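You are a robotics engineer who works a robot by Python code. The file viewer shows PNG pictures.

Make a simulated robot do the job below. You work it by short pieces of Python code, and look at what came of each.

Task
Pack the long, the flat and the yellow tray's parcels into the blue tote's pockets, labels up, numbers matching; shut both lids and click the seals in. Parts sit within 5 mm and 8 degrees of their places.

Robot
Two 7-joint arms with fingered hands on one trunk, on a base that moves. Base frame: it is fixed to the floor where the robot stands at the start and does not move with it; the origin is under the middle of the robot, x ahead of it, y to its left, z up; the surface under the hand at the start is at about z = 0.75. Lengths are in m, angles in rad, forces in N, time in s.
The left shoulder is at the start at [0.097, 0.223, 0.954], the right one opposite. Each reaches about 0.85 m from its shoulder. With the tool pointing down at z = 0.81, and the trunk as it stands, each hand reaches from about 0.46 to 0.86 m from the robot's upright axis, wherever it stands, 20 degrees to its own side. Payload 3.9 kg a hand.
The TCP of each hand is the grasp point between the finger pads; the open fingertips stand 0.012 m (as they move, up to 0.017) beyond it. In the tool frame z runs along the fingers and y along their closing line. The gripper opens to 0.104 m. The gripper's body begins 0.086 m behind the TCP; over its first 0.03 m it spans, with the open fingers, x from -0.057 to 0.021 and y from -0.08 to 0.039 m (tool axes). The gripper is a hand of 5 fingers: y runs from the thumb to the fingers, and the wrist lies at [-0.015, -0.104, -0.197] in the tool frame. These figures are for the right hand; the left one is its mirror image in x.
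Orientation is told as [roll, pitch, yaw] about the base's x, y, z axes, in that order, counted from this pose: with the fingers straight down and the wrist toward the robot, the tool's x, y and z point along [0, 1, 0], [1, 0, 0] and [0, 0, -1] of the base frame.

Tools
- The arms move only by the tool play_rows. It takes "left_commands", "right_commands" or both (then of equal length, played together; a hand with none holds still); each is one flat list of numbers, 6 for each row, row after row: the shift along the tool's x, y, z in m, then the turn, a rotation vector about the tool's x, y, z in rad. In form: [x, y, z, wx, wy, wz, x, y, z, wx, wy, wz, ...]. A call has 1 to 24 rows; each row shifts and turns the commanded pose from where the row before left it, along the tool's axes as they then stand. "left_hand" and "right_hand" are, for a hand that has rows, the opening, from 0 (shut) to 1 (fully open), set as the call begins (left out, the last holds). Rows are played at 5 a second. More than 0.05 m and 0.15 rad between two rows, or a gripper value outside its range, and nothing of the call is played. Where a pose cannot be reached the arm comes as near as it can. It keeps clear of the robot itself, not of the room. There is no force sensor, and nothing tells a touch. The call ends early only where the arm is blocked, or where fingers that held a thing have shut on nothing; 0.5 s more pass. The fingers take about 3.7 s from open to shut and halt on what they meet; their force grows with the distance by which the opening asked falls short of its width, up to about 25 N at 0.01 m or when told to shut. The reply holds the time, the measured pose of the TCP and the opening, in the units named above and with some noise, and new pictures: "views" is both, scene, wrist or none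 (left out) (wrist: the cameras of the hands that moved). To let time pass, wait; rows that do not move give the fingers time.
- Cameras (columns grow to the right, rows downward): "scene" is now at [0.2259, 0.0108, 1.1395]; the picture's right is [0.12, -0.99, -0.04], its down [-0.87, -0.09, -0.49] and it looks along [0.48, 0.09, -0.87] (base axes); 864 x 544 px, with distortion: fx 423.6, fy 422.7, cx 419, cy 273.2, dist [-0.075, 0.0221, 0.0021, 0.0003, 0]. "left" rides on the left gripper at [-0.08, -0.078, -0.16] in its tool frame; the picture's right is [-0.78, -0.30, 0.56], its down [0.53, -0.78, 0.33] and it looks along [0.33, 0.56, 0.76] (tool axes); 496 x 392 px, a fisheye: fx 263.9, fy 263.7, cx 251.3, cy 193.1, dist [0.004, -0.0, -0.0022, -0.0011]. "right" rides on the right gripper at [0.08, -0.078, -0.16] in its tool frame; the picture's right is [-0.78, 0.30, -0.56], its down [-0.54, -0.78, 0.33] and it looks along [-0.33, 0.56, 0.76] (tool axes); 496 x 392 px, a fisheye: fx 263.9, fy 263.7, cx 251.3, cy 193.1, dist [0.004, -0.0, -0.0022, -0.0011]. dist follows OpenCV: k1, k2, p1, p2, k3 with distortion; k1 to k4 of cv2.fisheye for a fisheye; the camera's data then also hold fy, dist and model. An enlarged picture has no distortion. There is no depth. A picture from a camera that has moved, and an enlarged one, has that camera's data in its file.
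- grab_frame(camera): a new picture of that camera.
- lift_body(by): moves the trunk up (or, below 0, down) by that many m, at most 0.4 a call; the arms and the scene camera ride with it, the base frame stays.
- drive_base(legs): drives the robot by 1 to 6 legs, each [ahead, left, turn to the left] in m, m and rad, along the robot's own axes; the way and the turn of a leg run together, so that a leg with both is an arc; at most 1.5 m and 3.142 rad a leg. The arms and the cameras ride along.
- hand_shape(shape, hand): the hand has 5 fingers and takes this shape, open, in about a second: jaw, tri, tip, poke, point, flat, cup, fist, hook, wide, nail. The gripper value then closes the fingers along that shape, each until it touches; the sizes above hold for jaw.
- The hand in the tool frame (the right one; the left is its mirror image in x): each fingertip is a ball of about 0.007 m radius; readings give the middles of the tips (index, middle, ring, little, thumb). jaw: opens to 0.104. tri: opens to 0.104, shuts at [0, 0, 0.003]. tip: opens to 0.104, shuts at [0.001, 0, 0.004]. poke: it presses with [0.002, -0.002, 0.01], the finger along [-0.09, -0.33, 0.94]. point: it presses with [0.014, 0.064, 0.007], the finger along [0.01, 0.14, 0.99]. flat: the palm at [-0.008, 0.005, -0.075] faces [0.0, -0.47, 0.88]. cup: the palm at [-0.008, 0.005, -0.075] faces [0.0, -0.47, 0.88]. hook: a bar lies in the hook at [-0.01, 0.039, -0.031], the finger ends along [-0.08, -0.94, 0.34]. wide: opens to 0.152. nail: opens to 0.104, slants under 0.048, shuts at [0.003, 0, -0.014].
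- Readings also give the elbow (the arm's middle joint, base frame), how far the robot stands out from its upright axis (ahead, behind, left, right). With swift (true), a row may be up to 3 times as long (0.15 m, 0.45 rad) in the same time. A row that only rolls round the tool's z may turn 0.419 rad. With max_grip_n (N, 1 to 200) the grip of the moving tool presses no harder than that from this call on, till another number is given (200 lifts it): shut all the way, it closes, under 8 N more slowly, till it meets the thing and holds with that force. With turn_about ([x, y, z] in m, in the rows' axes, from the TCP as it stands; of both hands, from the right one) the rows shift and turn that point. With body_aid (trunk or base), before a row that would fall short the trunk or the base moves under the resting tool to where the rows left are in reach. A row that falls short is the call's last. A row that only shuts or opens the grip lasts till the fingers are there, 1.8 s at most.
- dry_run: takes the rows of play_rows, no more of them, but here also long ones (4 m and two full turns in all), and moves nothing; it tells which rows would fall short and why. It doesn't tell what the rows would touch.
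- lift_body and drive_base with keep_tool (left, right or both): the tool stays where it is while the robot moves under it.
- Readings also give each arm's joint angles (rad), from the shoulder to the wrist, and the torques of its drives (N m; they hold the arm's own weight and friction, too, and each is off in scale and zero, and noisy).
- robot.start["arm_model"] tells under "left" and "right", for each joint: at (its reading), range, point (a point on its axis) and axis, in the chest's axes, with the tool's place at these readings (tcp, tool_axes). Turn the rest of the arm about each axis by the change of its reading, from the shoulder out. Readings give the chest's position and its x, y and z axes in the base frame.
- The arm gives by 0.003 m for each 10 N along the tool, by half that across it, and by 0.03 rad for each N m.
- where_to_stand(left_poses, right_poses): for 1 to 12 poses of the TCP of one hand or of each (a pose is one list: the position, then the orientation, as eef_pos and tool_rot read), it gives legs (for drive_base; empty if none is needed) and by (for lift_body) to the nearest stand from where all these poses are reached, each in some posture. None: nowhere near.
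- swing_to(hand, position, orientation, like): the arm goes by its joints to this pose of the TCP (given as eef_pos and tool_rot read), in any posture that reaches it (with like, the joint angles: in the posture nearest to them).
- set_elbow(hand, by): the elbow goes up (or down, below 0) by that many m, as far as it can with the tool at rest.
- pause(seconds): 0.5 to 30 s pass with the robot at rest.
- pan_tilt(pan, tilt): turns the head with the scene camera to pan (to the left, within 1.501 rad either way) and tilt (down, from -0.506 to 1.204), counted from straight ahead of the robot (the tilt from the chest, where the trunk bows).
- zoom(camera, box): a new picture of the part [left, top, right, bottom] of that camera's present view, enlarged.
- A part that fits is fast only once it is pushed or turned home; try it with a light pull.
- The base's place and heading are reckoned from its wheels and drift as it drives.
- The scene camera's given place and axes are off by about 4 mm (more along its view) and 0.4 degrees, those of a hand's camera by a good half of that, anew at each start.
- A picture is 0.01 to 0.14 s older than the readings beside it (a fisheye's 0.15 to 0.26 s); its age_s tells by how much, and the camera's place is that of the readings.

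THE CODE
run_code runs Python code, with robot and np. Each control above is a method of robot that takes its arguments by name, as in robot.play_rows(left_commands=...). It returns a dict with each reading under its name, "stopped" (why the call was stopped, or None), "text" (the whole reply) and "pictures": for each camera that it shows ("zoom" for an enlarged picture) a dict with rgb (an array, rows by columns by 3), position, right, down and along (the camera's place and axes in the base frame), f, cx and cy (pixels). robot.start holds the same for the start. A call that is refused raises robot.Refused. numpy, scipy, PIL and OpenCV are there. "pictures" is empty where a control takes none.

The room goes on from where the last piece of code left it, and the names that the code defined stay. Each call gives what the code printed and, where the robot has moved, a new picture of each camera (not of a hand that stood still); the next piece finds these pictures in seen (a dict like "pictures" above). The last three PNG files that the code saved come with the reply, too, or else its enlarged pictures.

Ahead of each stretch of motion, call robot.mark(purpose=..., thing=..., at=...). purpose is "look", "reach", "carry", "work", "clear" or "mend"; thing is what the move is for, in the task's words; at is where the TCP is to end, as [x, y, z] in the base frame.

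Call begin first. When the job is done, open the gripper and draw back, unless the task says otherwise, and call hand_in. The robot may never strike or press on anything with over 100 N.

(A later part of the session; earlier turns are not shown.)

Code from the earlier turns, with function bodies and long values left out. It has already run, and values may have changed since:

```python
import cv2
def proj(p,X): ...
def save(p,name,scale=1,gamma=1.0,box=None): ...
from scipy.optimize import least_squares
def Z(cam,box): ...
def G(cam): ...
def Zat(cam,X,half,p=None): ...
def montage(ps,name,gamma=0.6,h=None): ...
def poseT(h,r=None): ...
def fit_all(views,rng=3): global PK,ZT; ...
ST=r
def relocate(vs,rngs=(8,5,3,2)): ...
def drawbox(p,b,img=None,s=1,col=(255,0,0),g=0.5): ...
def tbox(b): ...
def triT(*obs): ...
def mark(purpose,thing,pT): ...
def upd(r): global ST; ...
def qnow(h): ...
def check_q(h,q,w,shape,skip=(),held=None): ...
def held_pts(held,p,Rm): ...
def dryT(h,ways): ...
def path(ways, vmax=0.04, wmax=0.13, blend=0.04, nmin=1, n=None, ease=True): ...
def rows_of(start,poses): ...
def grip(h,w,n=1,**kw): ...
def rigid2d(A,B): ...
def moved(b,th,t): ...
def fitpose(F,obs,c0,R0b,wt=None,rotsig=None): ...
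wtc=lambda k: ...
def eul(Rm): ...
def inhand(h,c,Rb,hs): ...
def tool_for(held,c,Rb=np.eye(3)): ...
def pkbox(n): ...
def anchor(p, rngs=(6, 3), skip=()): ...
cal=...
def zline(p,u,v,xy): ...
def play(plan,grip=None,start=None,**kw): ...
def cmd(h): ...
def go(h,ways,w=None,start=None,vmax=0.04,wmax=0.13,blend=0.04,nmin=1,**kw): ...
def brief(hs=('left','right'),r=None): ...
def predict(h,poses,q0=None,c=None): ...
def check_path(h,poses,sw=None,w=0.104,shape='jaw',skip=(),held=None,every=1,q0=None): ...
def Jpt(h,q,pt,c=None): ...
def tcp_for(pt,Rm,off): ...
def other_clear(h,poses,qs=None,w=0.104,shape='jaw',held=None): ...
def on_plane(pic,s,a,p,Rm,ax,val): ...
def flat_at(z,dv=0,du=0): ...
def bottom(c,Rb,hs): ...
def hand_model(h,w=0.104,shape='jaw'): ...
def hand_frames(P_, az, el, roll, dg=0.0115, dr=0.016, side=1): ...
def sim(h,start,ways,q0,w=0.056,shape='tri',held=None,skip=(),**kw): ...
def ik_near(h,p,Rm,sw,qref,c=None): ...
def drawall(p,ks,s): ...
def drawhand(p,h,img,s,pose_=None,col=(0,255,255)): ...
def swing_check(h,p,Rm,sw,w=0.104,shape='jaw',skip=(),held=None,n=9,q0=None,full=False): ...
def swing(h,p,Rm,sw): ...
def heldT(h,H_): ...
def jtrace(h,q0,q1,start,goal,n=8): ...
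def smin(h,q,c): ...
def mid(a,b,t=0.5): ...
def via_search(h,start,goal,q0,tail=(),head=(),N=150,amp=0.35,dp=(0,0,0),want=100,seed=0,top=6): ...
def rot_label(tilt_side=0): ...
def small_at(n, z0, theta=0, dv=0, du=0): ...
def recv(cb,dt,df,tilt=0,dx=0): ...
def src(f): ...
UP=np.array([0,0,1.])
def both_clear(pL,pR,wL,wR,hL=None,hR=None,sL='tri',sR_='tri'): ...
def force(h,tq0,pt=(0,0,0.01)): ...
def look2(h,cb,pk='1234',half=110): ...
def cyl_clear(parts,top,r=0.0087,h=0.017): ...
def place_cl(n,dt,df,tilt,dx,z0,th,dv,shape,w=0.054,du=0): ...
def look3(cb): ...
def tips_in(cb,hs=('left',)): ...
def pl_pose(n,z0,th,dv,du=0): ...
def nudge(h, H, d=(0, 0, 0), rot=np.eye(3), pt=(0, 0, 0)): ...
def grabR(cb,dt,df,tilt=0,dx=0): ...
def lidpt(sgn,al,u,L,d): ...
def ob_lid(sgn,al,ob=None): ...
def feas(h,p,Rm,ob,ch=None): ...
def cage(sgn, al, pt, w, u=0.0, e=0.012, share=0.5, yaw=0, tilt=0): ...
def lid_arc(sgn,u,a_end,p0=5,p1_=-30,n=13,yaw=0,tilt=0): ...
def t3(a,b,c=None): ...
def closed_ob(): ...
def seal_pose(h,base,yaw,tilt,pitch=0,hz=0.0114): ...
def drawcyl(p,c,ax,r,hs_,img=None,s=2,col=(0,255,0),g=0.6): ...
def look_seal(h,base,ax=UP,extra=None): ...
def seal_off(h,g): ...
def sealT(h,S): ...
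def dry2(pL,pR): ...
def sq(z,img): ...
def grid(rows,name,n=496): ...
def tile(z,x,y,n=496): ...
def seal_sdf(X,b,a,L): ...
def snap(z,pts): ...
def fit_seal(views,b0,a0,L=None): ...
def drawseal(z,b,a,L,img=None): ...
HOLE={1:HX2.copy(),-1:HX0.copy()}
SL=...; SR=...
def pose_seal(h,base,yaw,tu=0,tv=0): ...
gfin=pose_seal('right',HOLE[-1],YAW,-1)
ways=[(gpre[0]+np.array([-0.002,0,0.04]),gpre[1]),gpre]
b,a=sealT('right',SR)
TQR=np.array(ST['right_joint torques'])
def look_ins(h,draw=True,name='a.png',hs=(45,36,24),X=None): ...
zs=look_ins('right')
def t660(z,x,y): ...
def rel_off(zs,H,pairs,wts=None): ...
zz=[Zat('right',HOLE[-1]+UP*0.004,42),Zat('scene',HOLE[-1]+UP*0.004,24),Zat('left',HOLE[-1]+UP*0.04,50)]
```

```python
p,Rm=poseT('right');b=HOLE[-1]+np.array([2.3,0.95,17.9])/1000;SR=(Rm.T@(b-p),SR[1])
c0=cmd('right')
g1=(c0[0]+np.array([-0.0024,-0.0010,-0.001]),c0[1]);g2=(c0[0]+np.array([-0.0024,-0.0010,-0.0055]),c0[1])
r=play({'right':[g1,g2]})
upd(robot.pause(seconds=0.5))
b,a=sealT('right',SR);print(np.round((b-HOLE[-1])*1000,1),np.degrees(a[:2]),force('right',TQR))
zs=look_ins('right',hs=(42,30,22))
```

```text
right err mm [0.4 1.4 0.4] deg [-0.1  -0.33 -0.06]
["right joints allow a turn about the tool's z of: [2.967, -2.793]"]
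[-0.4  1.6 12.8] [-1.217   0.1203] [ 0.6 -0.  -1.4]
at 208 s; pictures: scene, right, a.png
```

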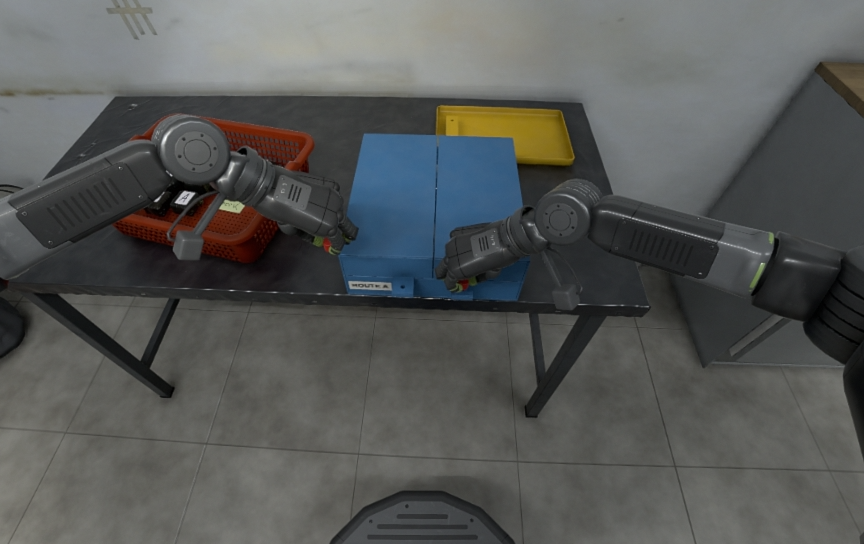

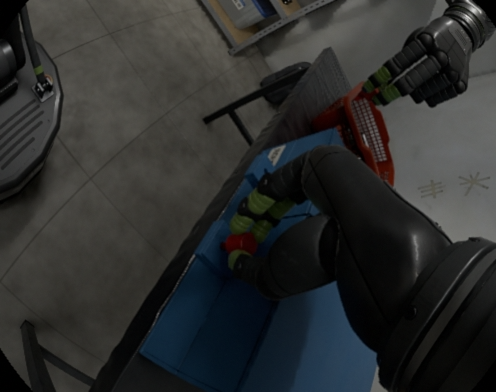

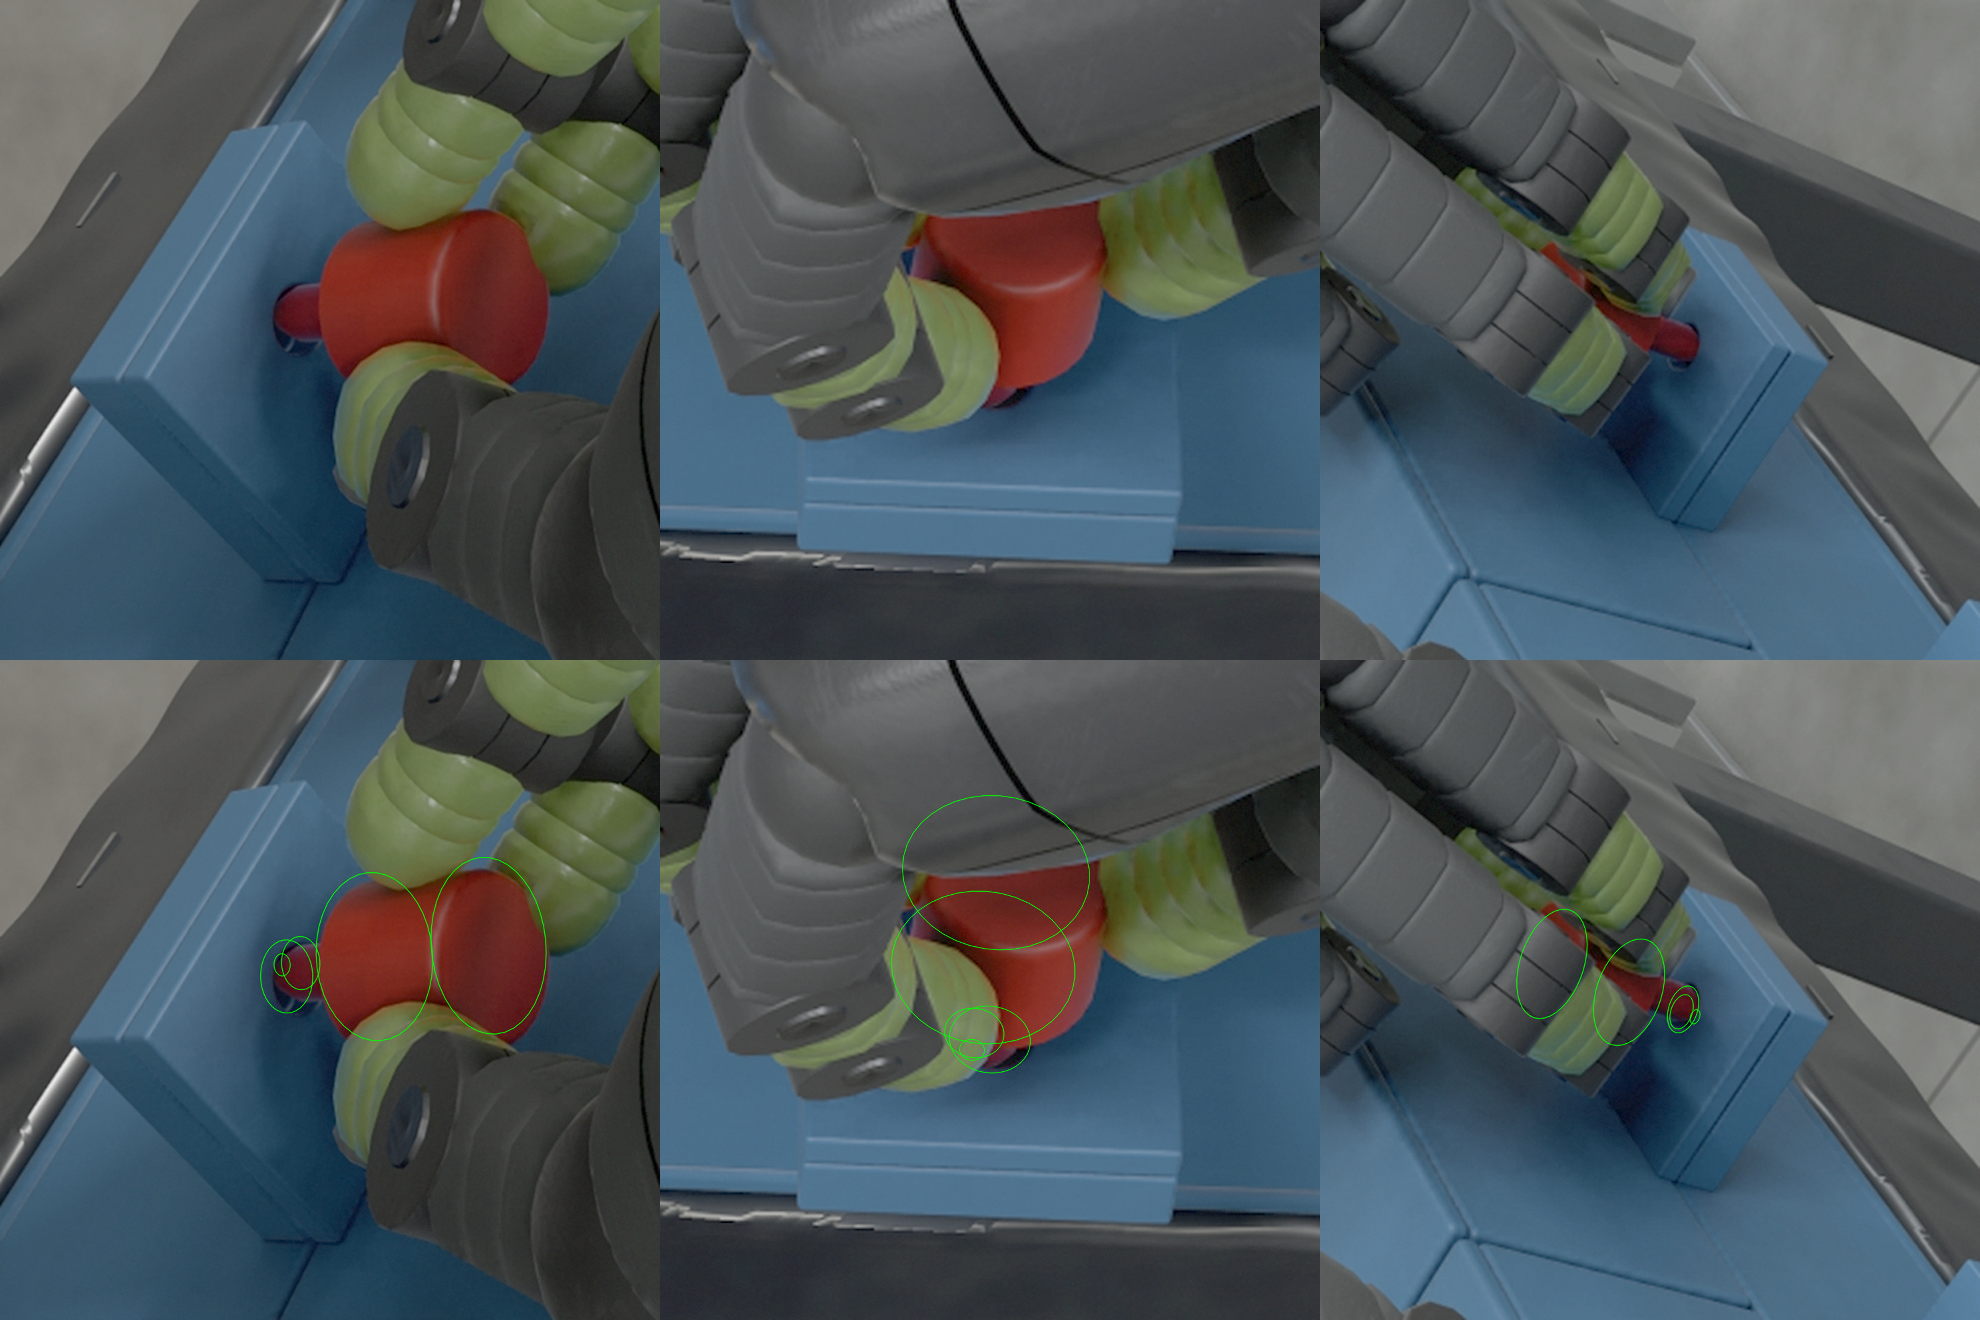

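```python
c0=cmd('right');mark('work','right seal',c0[0]-UP*0.013)
g1=(c0[0]+np.array([0.0004,-0.0010,-0.002]),c0[1]);g2=(c0[0]+np.array([0.0004,-0.0010,-0.005]),c0[1]);g3=(c0[0]+np.array([0.0004,-0.0010,-0.008]),c0[1])
r=play({'right':[g1,g2,g3]})
b,a=sealT('right',SR);print(np.round((b-HOLE[-1])*1000,1),np.degrees(a[:2]),force('right',TQR))
brief(['right'])
zs=look_ins('right',hs=(42,30,42))
```

```text
right err mm [0.9 0.9 1.7] deg [-0.12 -0.22 -0.06]
["right joints allow a turn about the tool's z of: [3.142, -2.793]"]
[0.7 0.1 6.3] [-1.217   0.1203] [ 0.3 -0.4 -1.4]
right T [-0.1838 -0.0511  0.8354] rpy [-17.1  -1.   99.9] w 0.0123 tri sw 85 q [ 1.154  0.679 -1.513  1.618  1.587 -0.723 -1.031] 
   tips [[0.0091, 0.0106, 0.0048], [-0.0086, 0.0129, 0.0028], [-0.0253, -0.0049, -0.0649], [-0.0376, -0.0055, -0.07], [-0.0009, -0.0137, 0.0029]] tq [14.34, 1.72, 7.14, 1.92, 0.36, 0.72, -0.05]
t 209.4 chestT [-0.6823 -0.0043  1.2059]
at 209 s; pictures: scene, right, a.png
```

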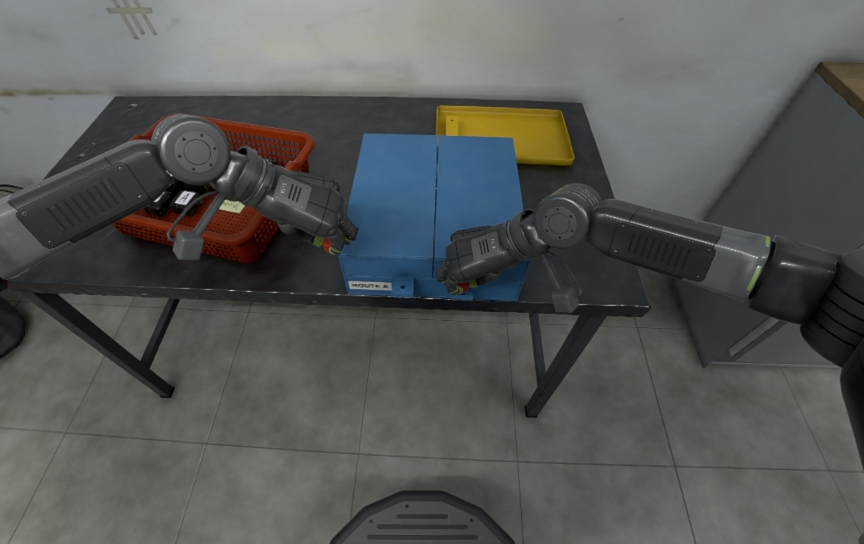

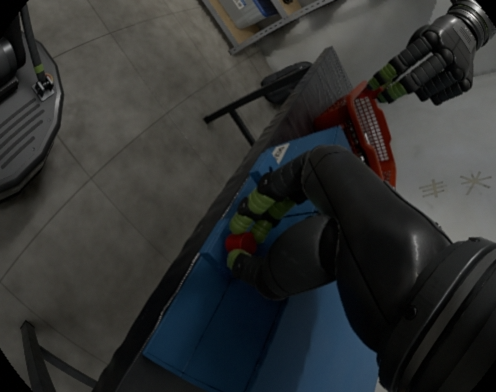

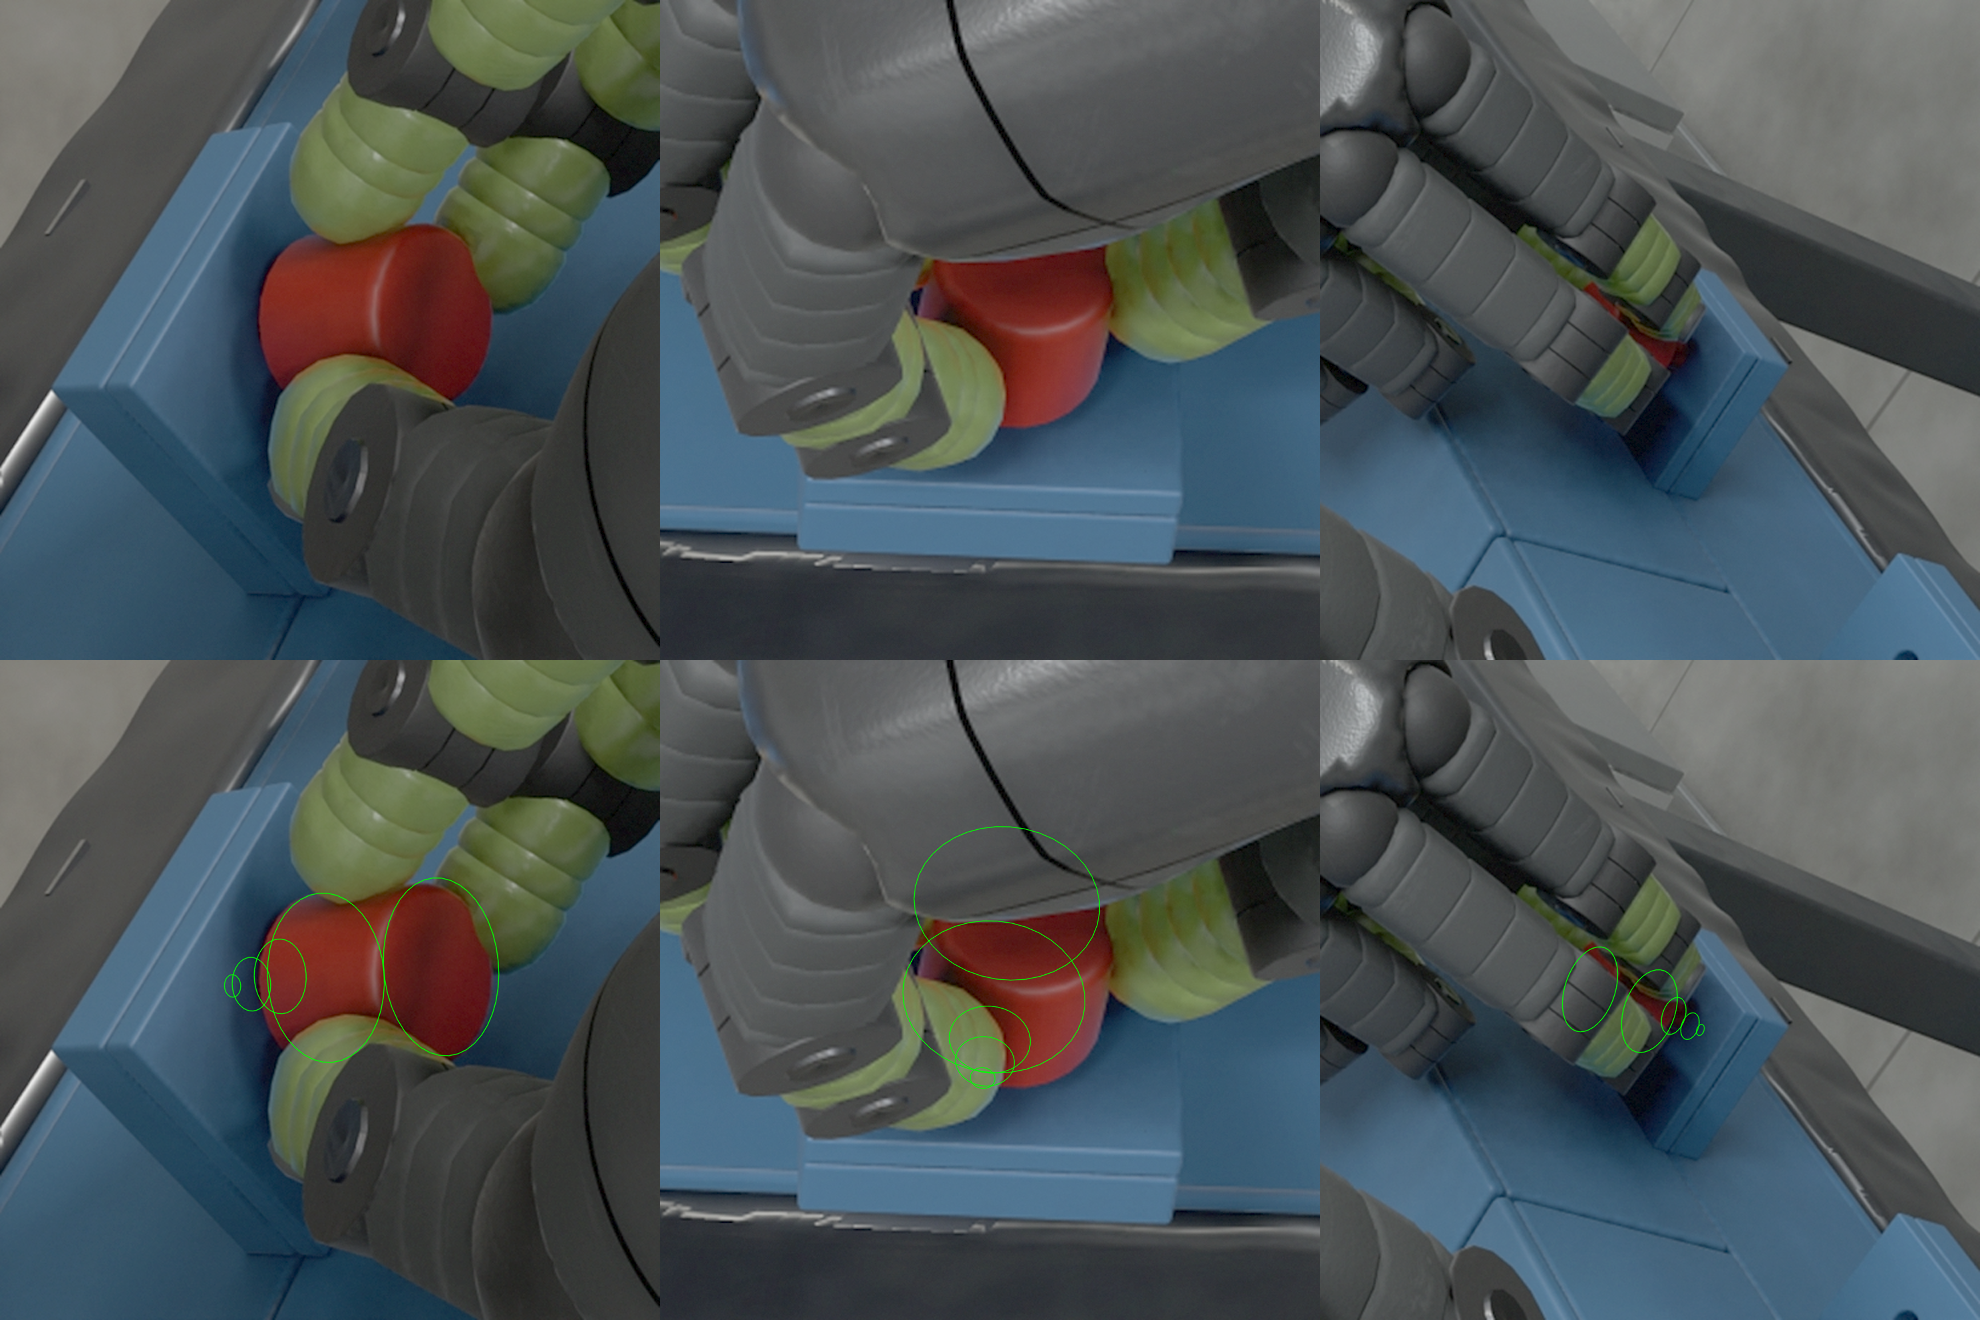

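```python
c0=cmd('right')
r=play({'right':[(c0[0]-UP*d,c0[1]) for d in(0.0025,0.005,0.007)]},{'right':0.0},max_grip_n=16)
b,a=sealT('right',SR);print(np.round((b-HOLE[-1])*1000,1),np.degrees(a[:2]),force('right',TQR))
upd(robot.pause(seconds=0.5))
b,a=sealT('right',SR);print(np.round((b-HOLE[-1])*1000,1),np.degrees(a[:2]),force('right',TQR))
brief(['right'])
zs=look_ins('right',hs=(42,30,42))
```

```text
right err mm [0.7 0.  3. ] deg [-0.13 -0.51 -0.07]
["right joints allow a turn about the tool's z of: [3.142, -2.793]"]
[ 0.5 -0.8  0.6] [-1.5089  0.1274] [-2.  -1.2 -3.4]
[ 0.6 -0.1 -0.5] [-1.234 -0.114] [-1.  -0.5 -5. ]
right T [-0.184  -0.0513  0.8286] rpy [-17.1  -1.3  99.9] w 0.0116 tri sw 85 q [ 1.141  0.674 -1.51   1.604  1.592 -0.716 -1.049] 
   tips [[0.0095, 0.0097, 0.003], [-0.0089, 0.012, 0.0042], [-0.0253, -0.0049, -0.0649], [-0.0376, -0.0055, -0.07], [-0.0001, -0.0124, 0.0023]] tq [12.23, 1.67, 5.36, 1.67, 0.38, -0.13, 0.1]
t 210.6 chestT [-0.6822 -0.0039  1.2059]
at 211 s; pictures: scene, right, a.png
```

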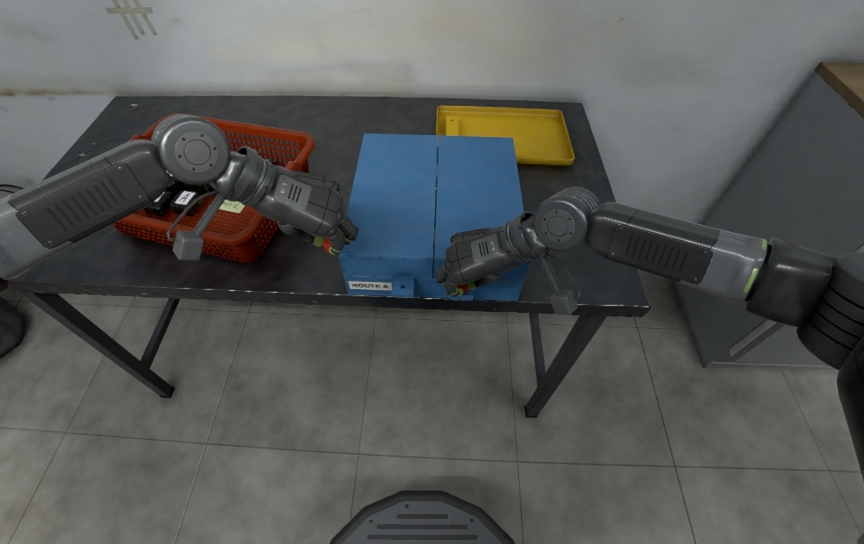

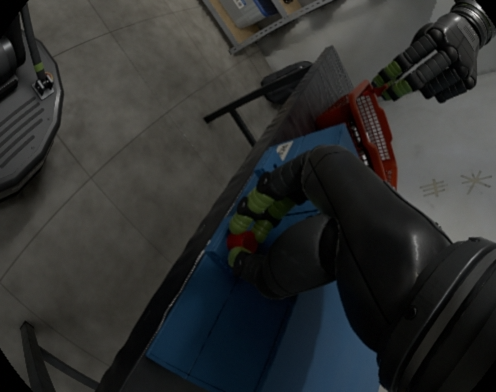

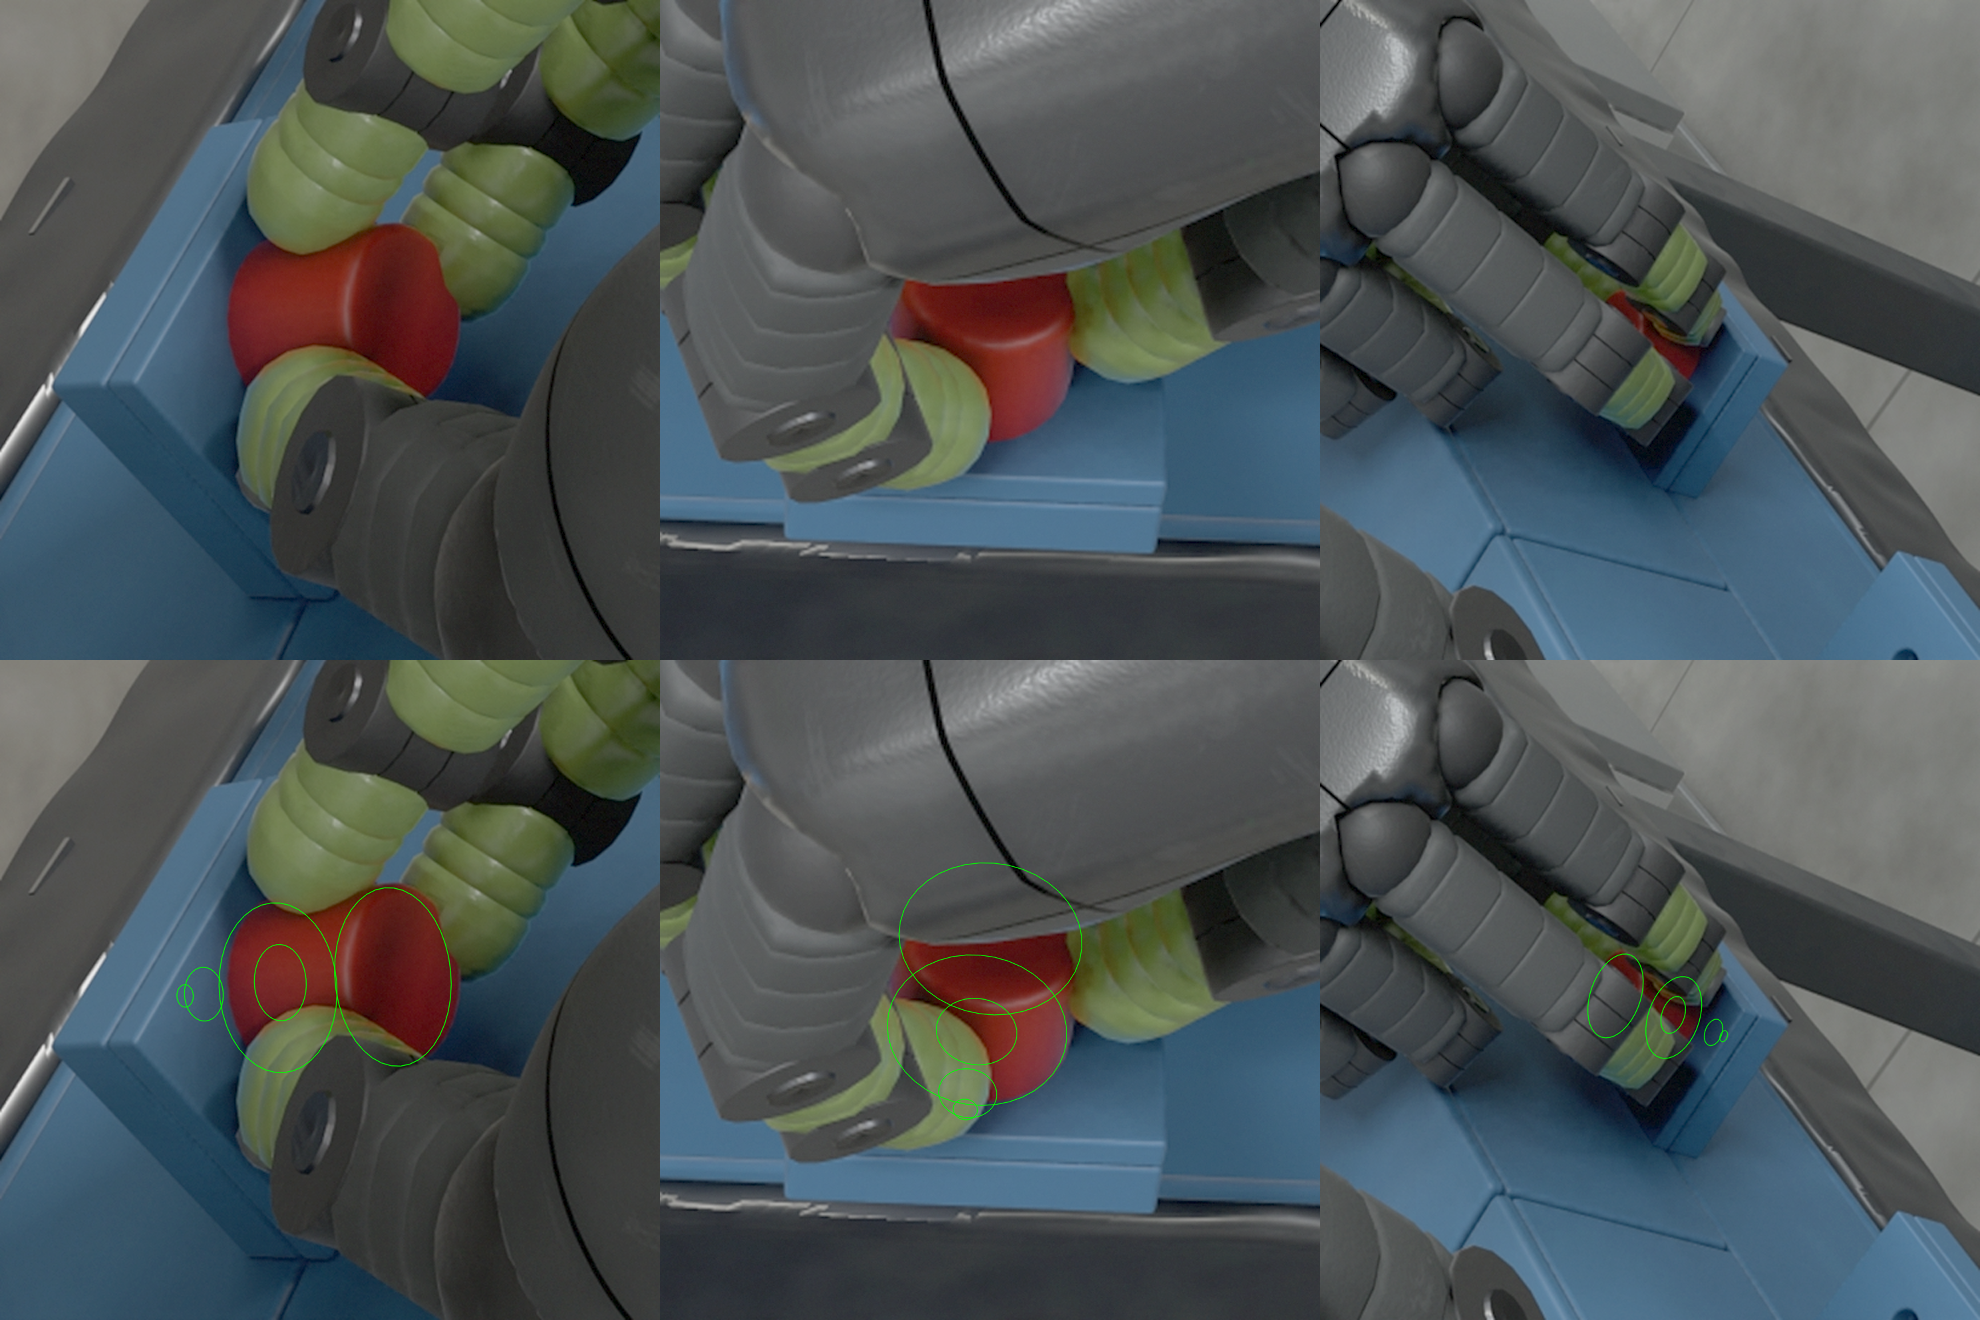

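```python
H=HOLE[-1]
z1=Zat('left',H+UP*0.003,14);z2=Zat('left',H+np.array([0.02,0.01,0.055]),24)
z3=Zat('right',H+UP*0.008,26)
montage([drawcyl(z1,H,UP,0.0087,(0,),(255*(np.asarray(z1['rgb'])/255.)**0.5).astype(np.uint8)),(255*(np.asarray(z2['rgb'])/255.)**0.5).astype(np.uint8)],'a.png',gamma=1,h=900)
print(np.round(cmd('right')[0]-poseT('right')[0],4))
```

```text
[-0.0008 -0.0006 -0.0019]
at 211 s; pictures: a.png
```

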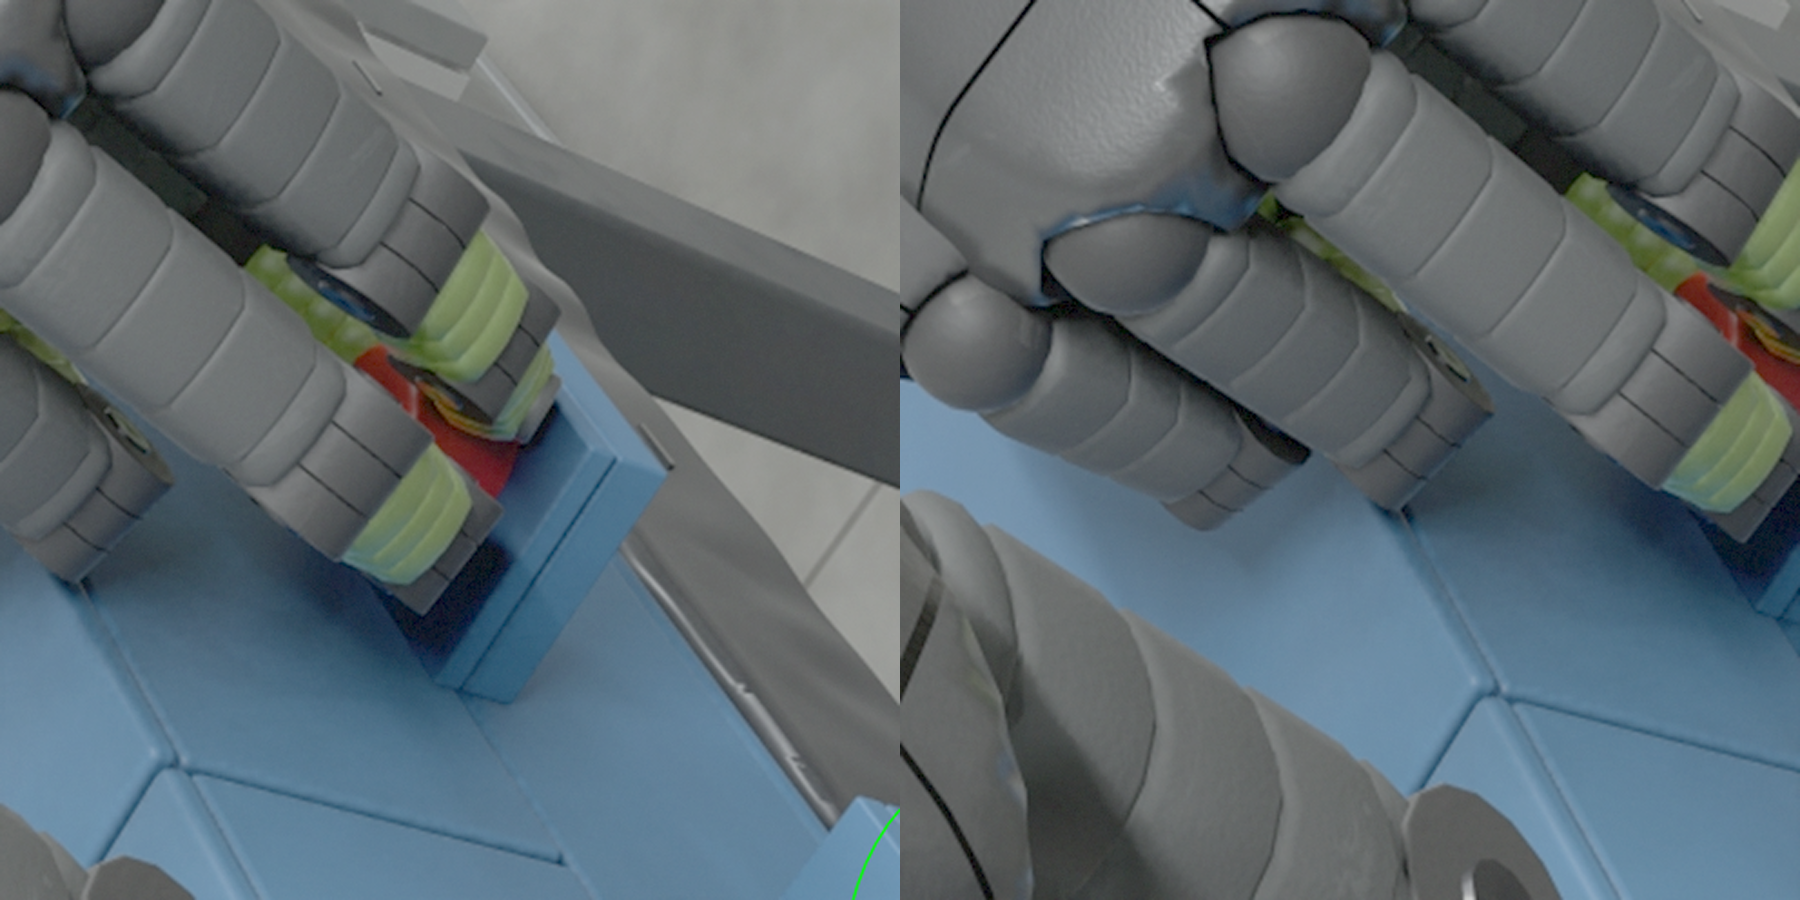

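```python
BOXS={}
def sbox(h):
    H=HOLE[-1 if h=='right' else 1]
    if h not in BOXS:
        u,v=proj(G('scene'),H+UP*0.008)[0];BOXS[h]=(round(u)-72,round(v)-45,round(u)+72,round(v)+45)
    return Z('scene',BOXS[h])
def redinfo(z):
    a=np.asarray(z['rgb']).astype(int);m=((a[...,0]>1.8*a[...,1])&(a[...,0]>1.3*a[...,2])&(a[...,0]>35)).astype(np.uint8)
    n,l,s,c=cv2.connectedComponentsWithStats(m);k=1+s[1:,4].argmax();x,y,w,h_,A=s[k];return dict(x0=int(x),x1=int(x+w),y0=int(y),y1=int(y+h_),A=int(A))
s0=sbox('right');print(s0['rgb'].shape,redinfo(s0))
c0=cmd('right')
r=play({'right':[(c0[0]+np.array([0.0003,0.0003,-d]),c0[1]) for d in(0.002,0.004)]})
b,a=sealT('right',SR);print(np.round((b-HOLE[-1])*1000,1),np.degrees(a[:2]),force('right',TQR))
upd(robot.pause(seconds=0.5))
b,a=sealT('right',SR);print(np.round((b-HOLE[-1])*1000,1),np.degrees(a[:2]),force('right',TQR))
brief(['right'])
s1=sbox('right');print(redinfo(s1))
zs=look_ins('right',hs=(42,30,42))
```

```text
(544, 864, 3) {'x0': 396, 'x1': 460, 'y0': 255, 'y1': 311, 'A': 1721}
right err mm [0.6 0.9 5.4] deg [ 0.13 -0.29 -0.12]
["right joints allow a turn about the tool's z of: [2.967, -2.793]"]
[ 0.7  0.4 -1. ] [-1.2904 -0.1238] [  0.6   2.7 -11.3]
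[ 0.8  1.  -0.3] [-1.2904 -0.1238] [ -0.9   1.5 -10.3]
right T [-0.1837 -0.0503  0.8288] rpy [-17.2  -1.3  99.9] w 0.0121 tri sw 85 q [ 1.138  0.67  -1.508  1.597  1.592 -0.714 -1.051] 
   tips [[0.0095, 0.0097, 0.003], [-0.0089, 0.012, 0.0042], [-0.0253, -0.0049, -0.0649], [-0.0376, -0.0055, -0.07], [-0.0001, -0.0127, 0.0021]] tq [9.92, 1.0, 3.36, 1.68, 0.04, -0.11, 0.03]
t 211.7 chestT [-0.6835 -0.0046  1.2053]
{'x0': 394, 'x1': 457, 'y0': 254, 'y1': 309, 'A': 1597}
at 212 s; pictures: scene, a.png
```

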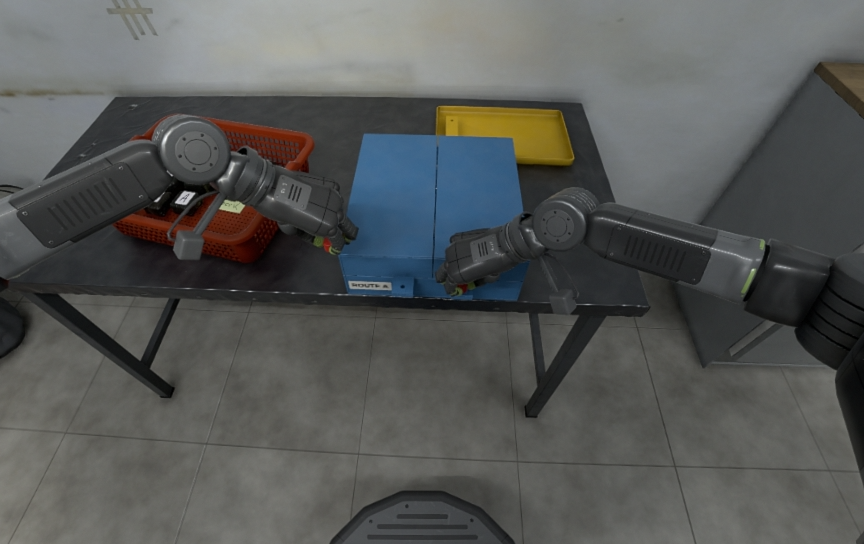

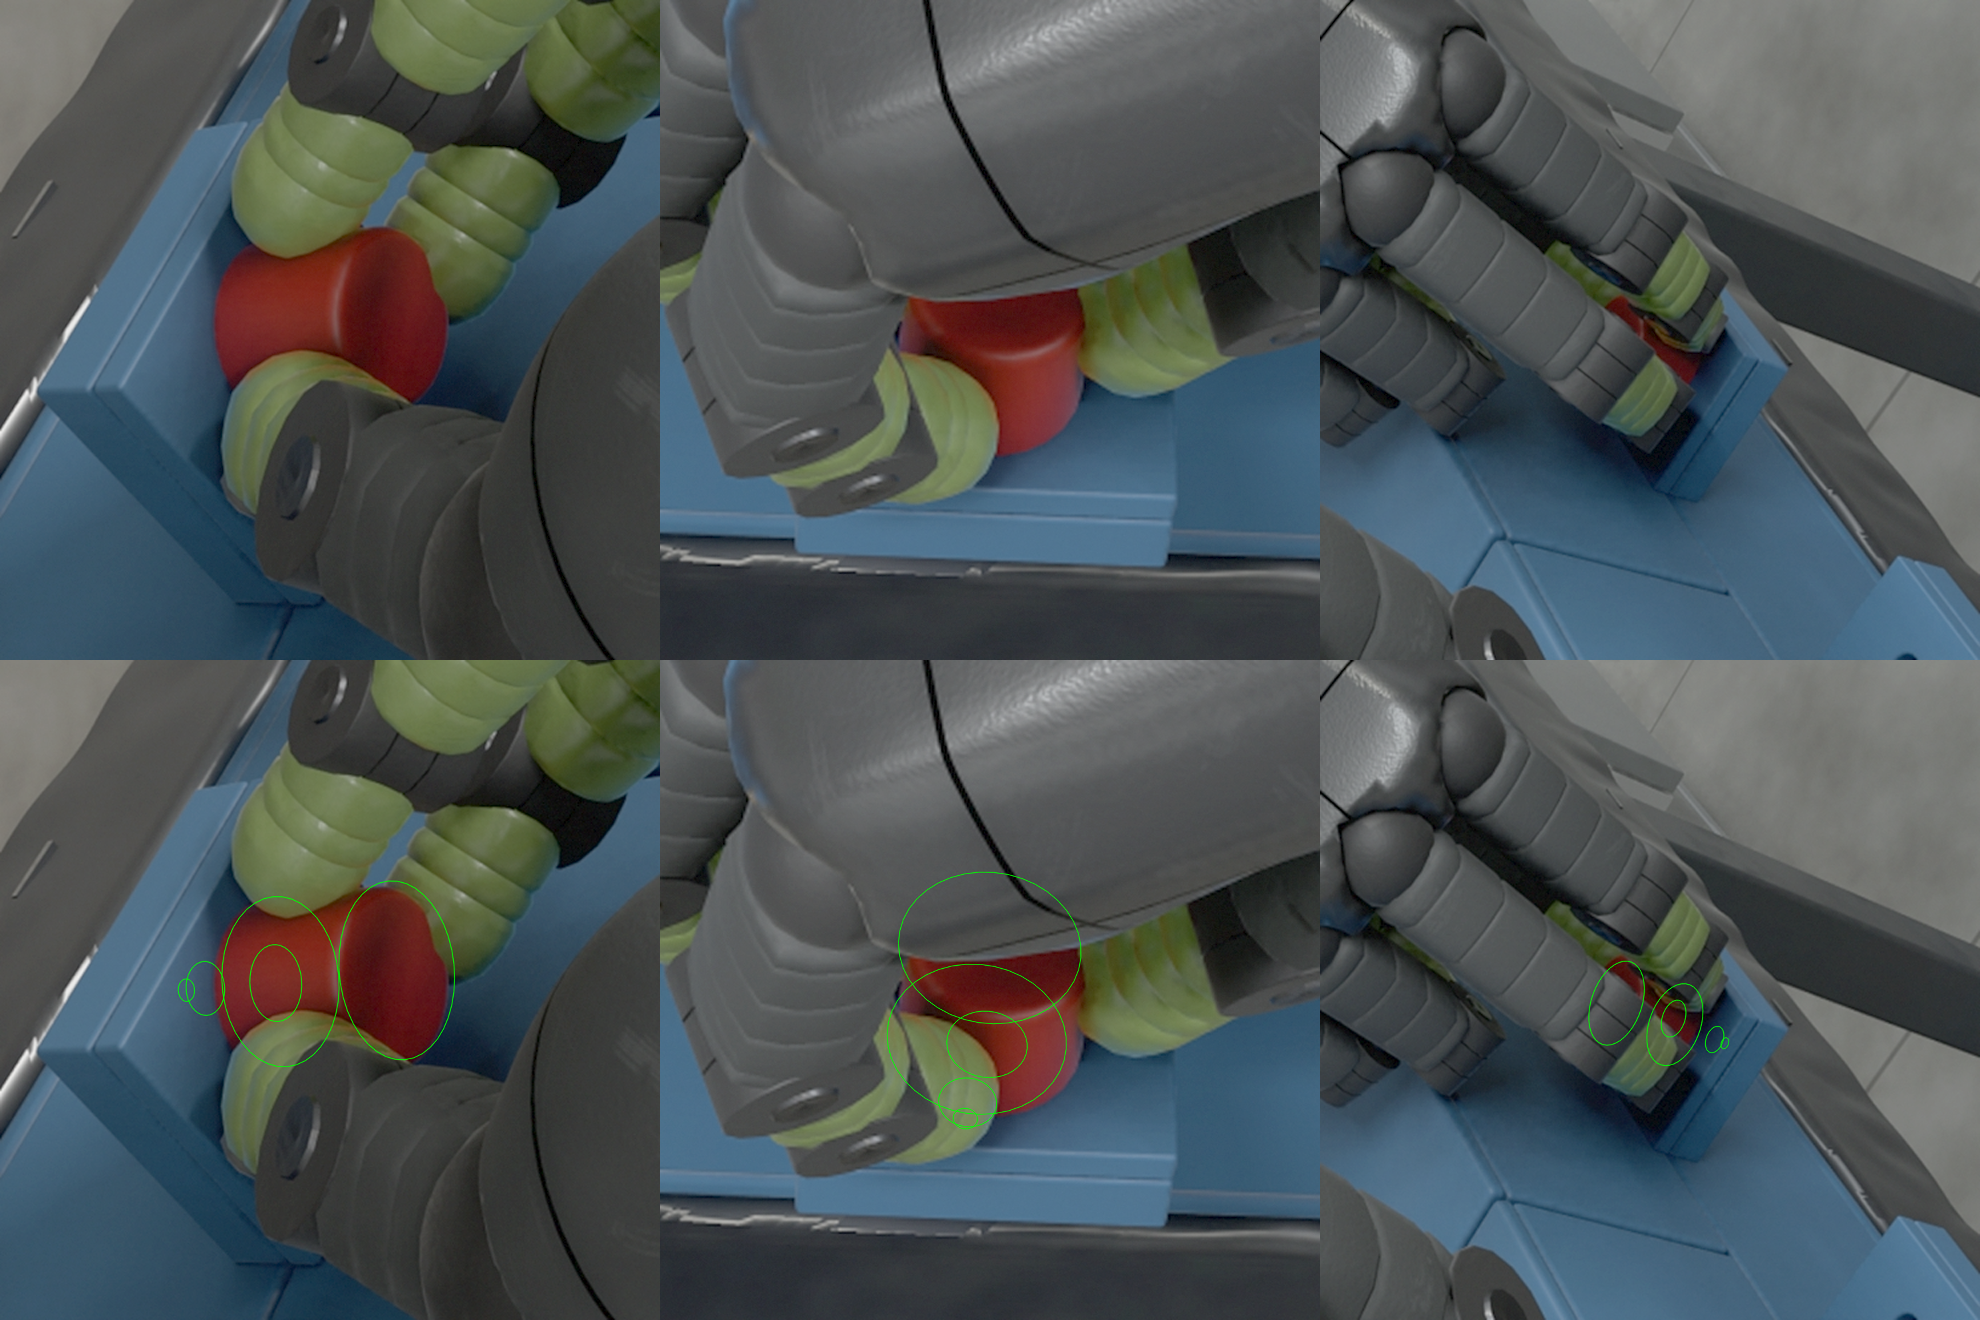

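```python
c0=cmd('right')
r=play({'right':[(c0[0]+np.array([0.0,-0.0005,-d]),c0[1]) for d in(0.002,0.004)]})
b,a=sealT('right',SR);print(np.round((b-HOLE[-1])*1000,1),np.degrees(a[:2]),force('right',TQR))
brief(['right'])
s2=sbox('right');print(redinfo(s2))
zs=look_ins('right',hs=(42,30,42))
def cr3(L,name='b.png',box=(330,200,530,380),sc_=3):
    save(np.hstack([cv2.resize(np.asarray(z['rgb'])[box[1]:box[3],box[0]:box[2]],None,fx=sc_,fy=sc_,interpolation=cv2.INTER_CUBIC) for z in L]),name,gamma=0.6)
cr3([s0,s1,s2])
```

```text
right err mm [1.3 2.6 9.4] deg [ 0.26 -0.38 -0.18]
["right joints allow a turn about the tool's z of: [2.967, -2.793]"]
[ 1.4  1.7 -1. ] [-1.3838 -0.2549] [ -1.5   1.2 -15.5]
right T [-0.1832 -0.0496  0.8281] rpy [-17.3  -1.4  99.8] w 0.0112 tri sw 85 q [ 1.136  0.67  -1.506  1.597  1.593 -0.71  -1.054] 
   tips [[0.0093, 0.0089, 0.0032], [-0.0076, 0.0114, 0.0033], [-0.0253, -0.0049, -0.0649], [-0.0376, -0.0055, -0.07], [-0.0001, -0.0127, 0.0021]] tq [7.07, 1.51, 1.22, 1.05, -0.15, -0.77, -0.01]
t 212.3 chestT [-0.685  -0.0048  1.2052]
{'x0': 395, 'x1': 458, 'y0': 254, 'y1': 309, 'A': 1603}
at 212 s; pictures: scene, a.png, b.png
```

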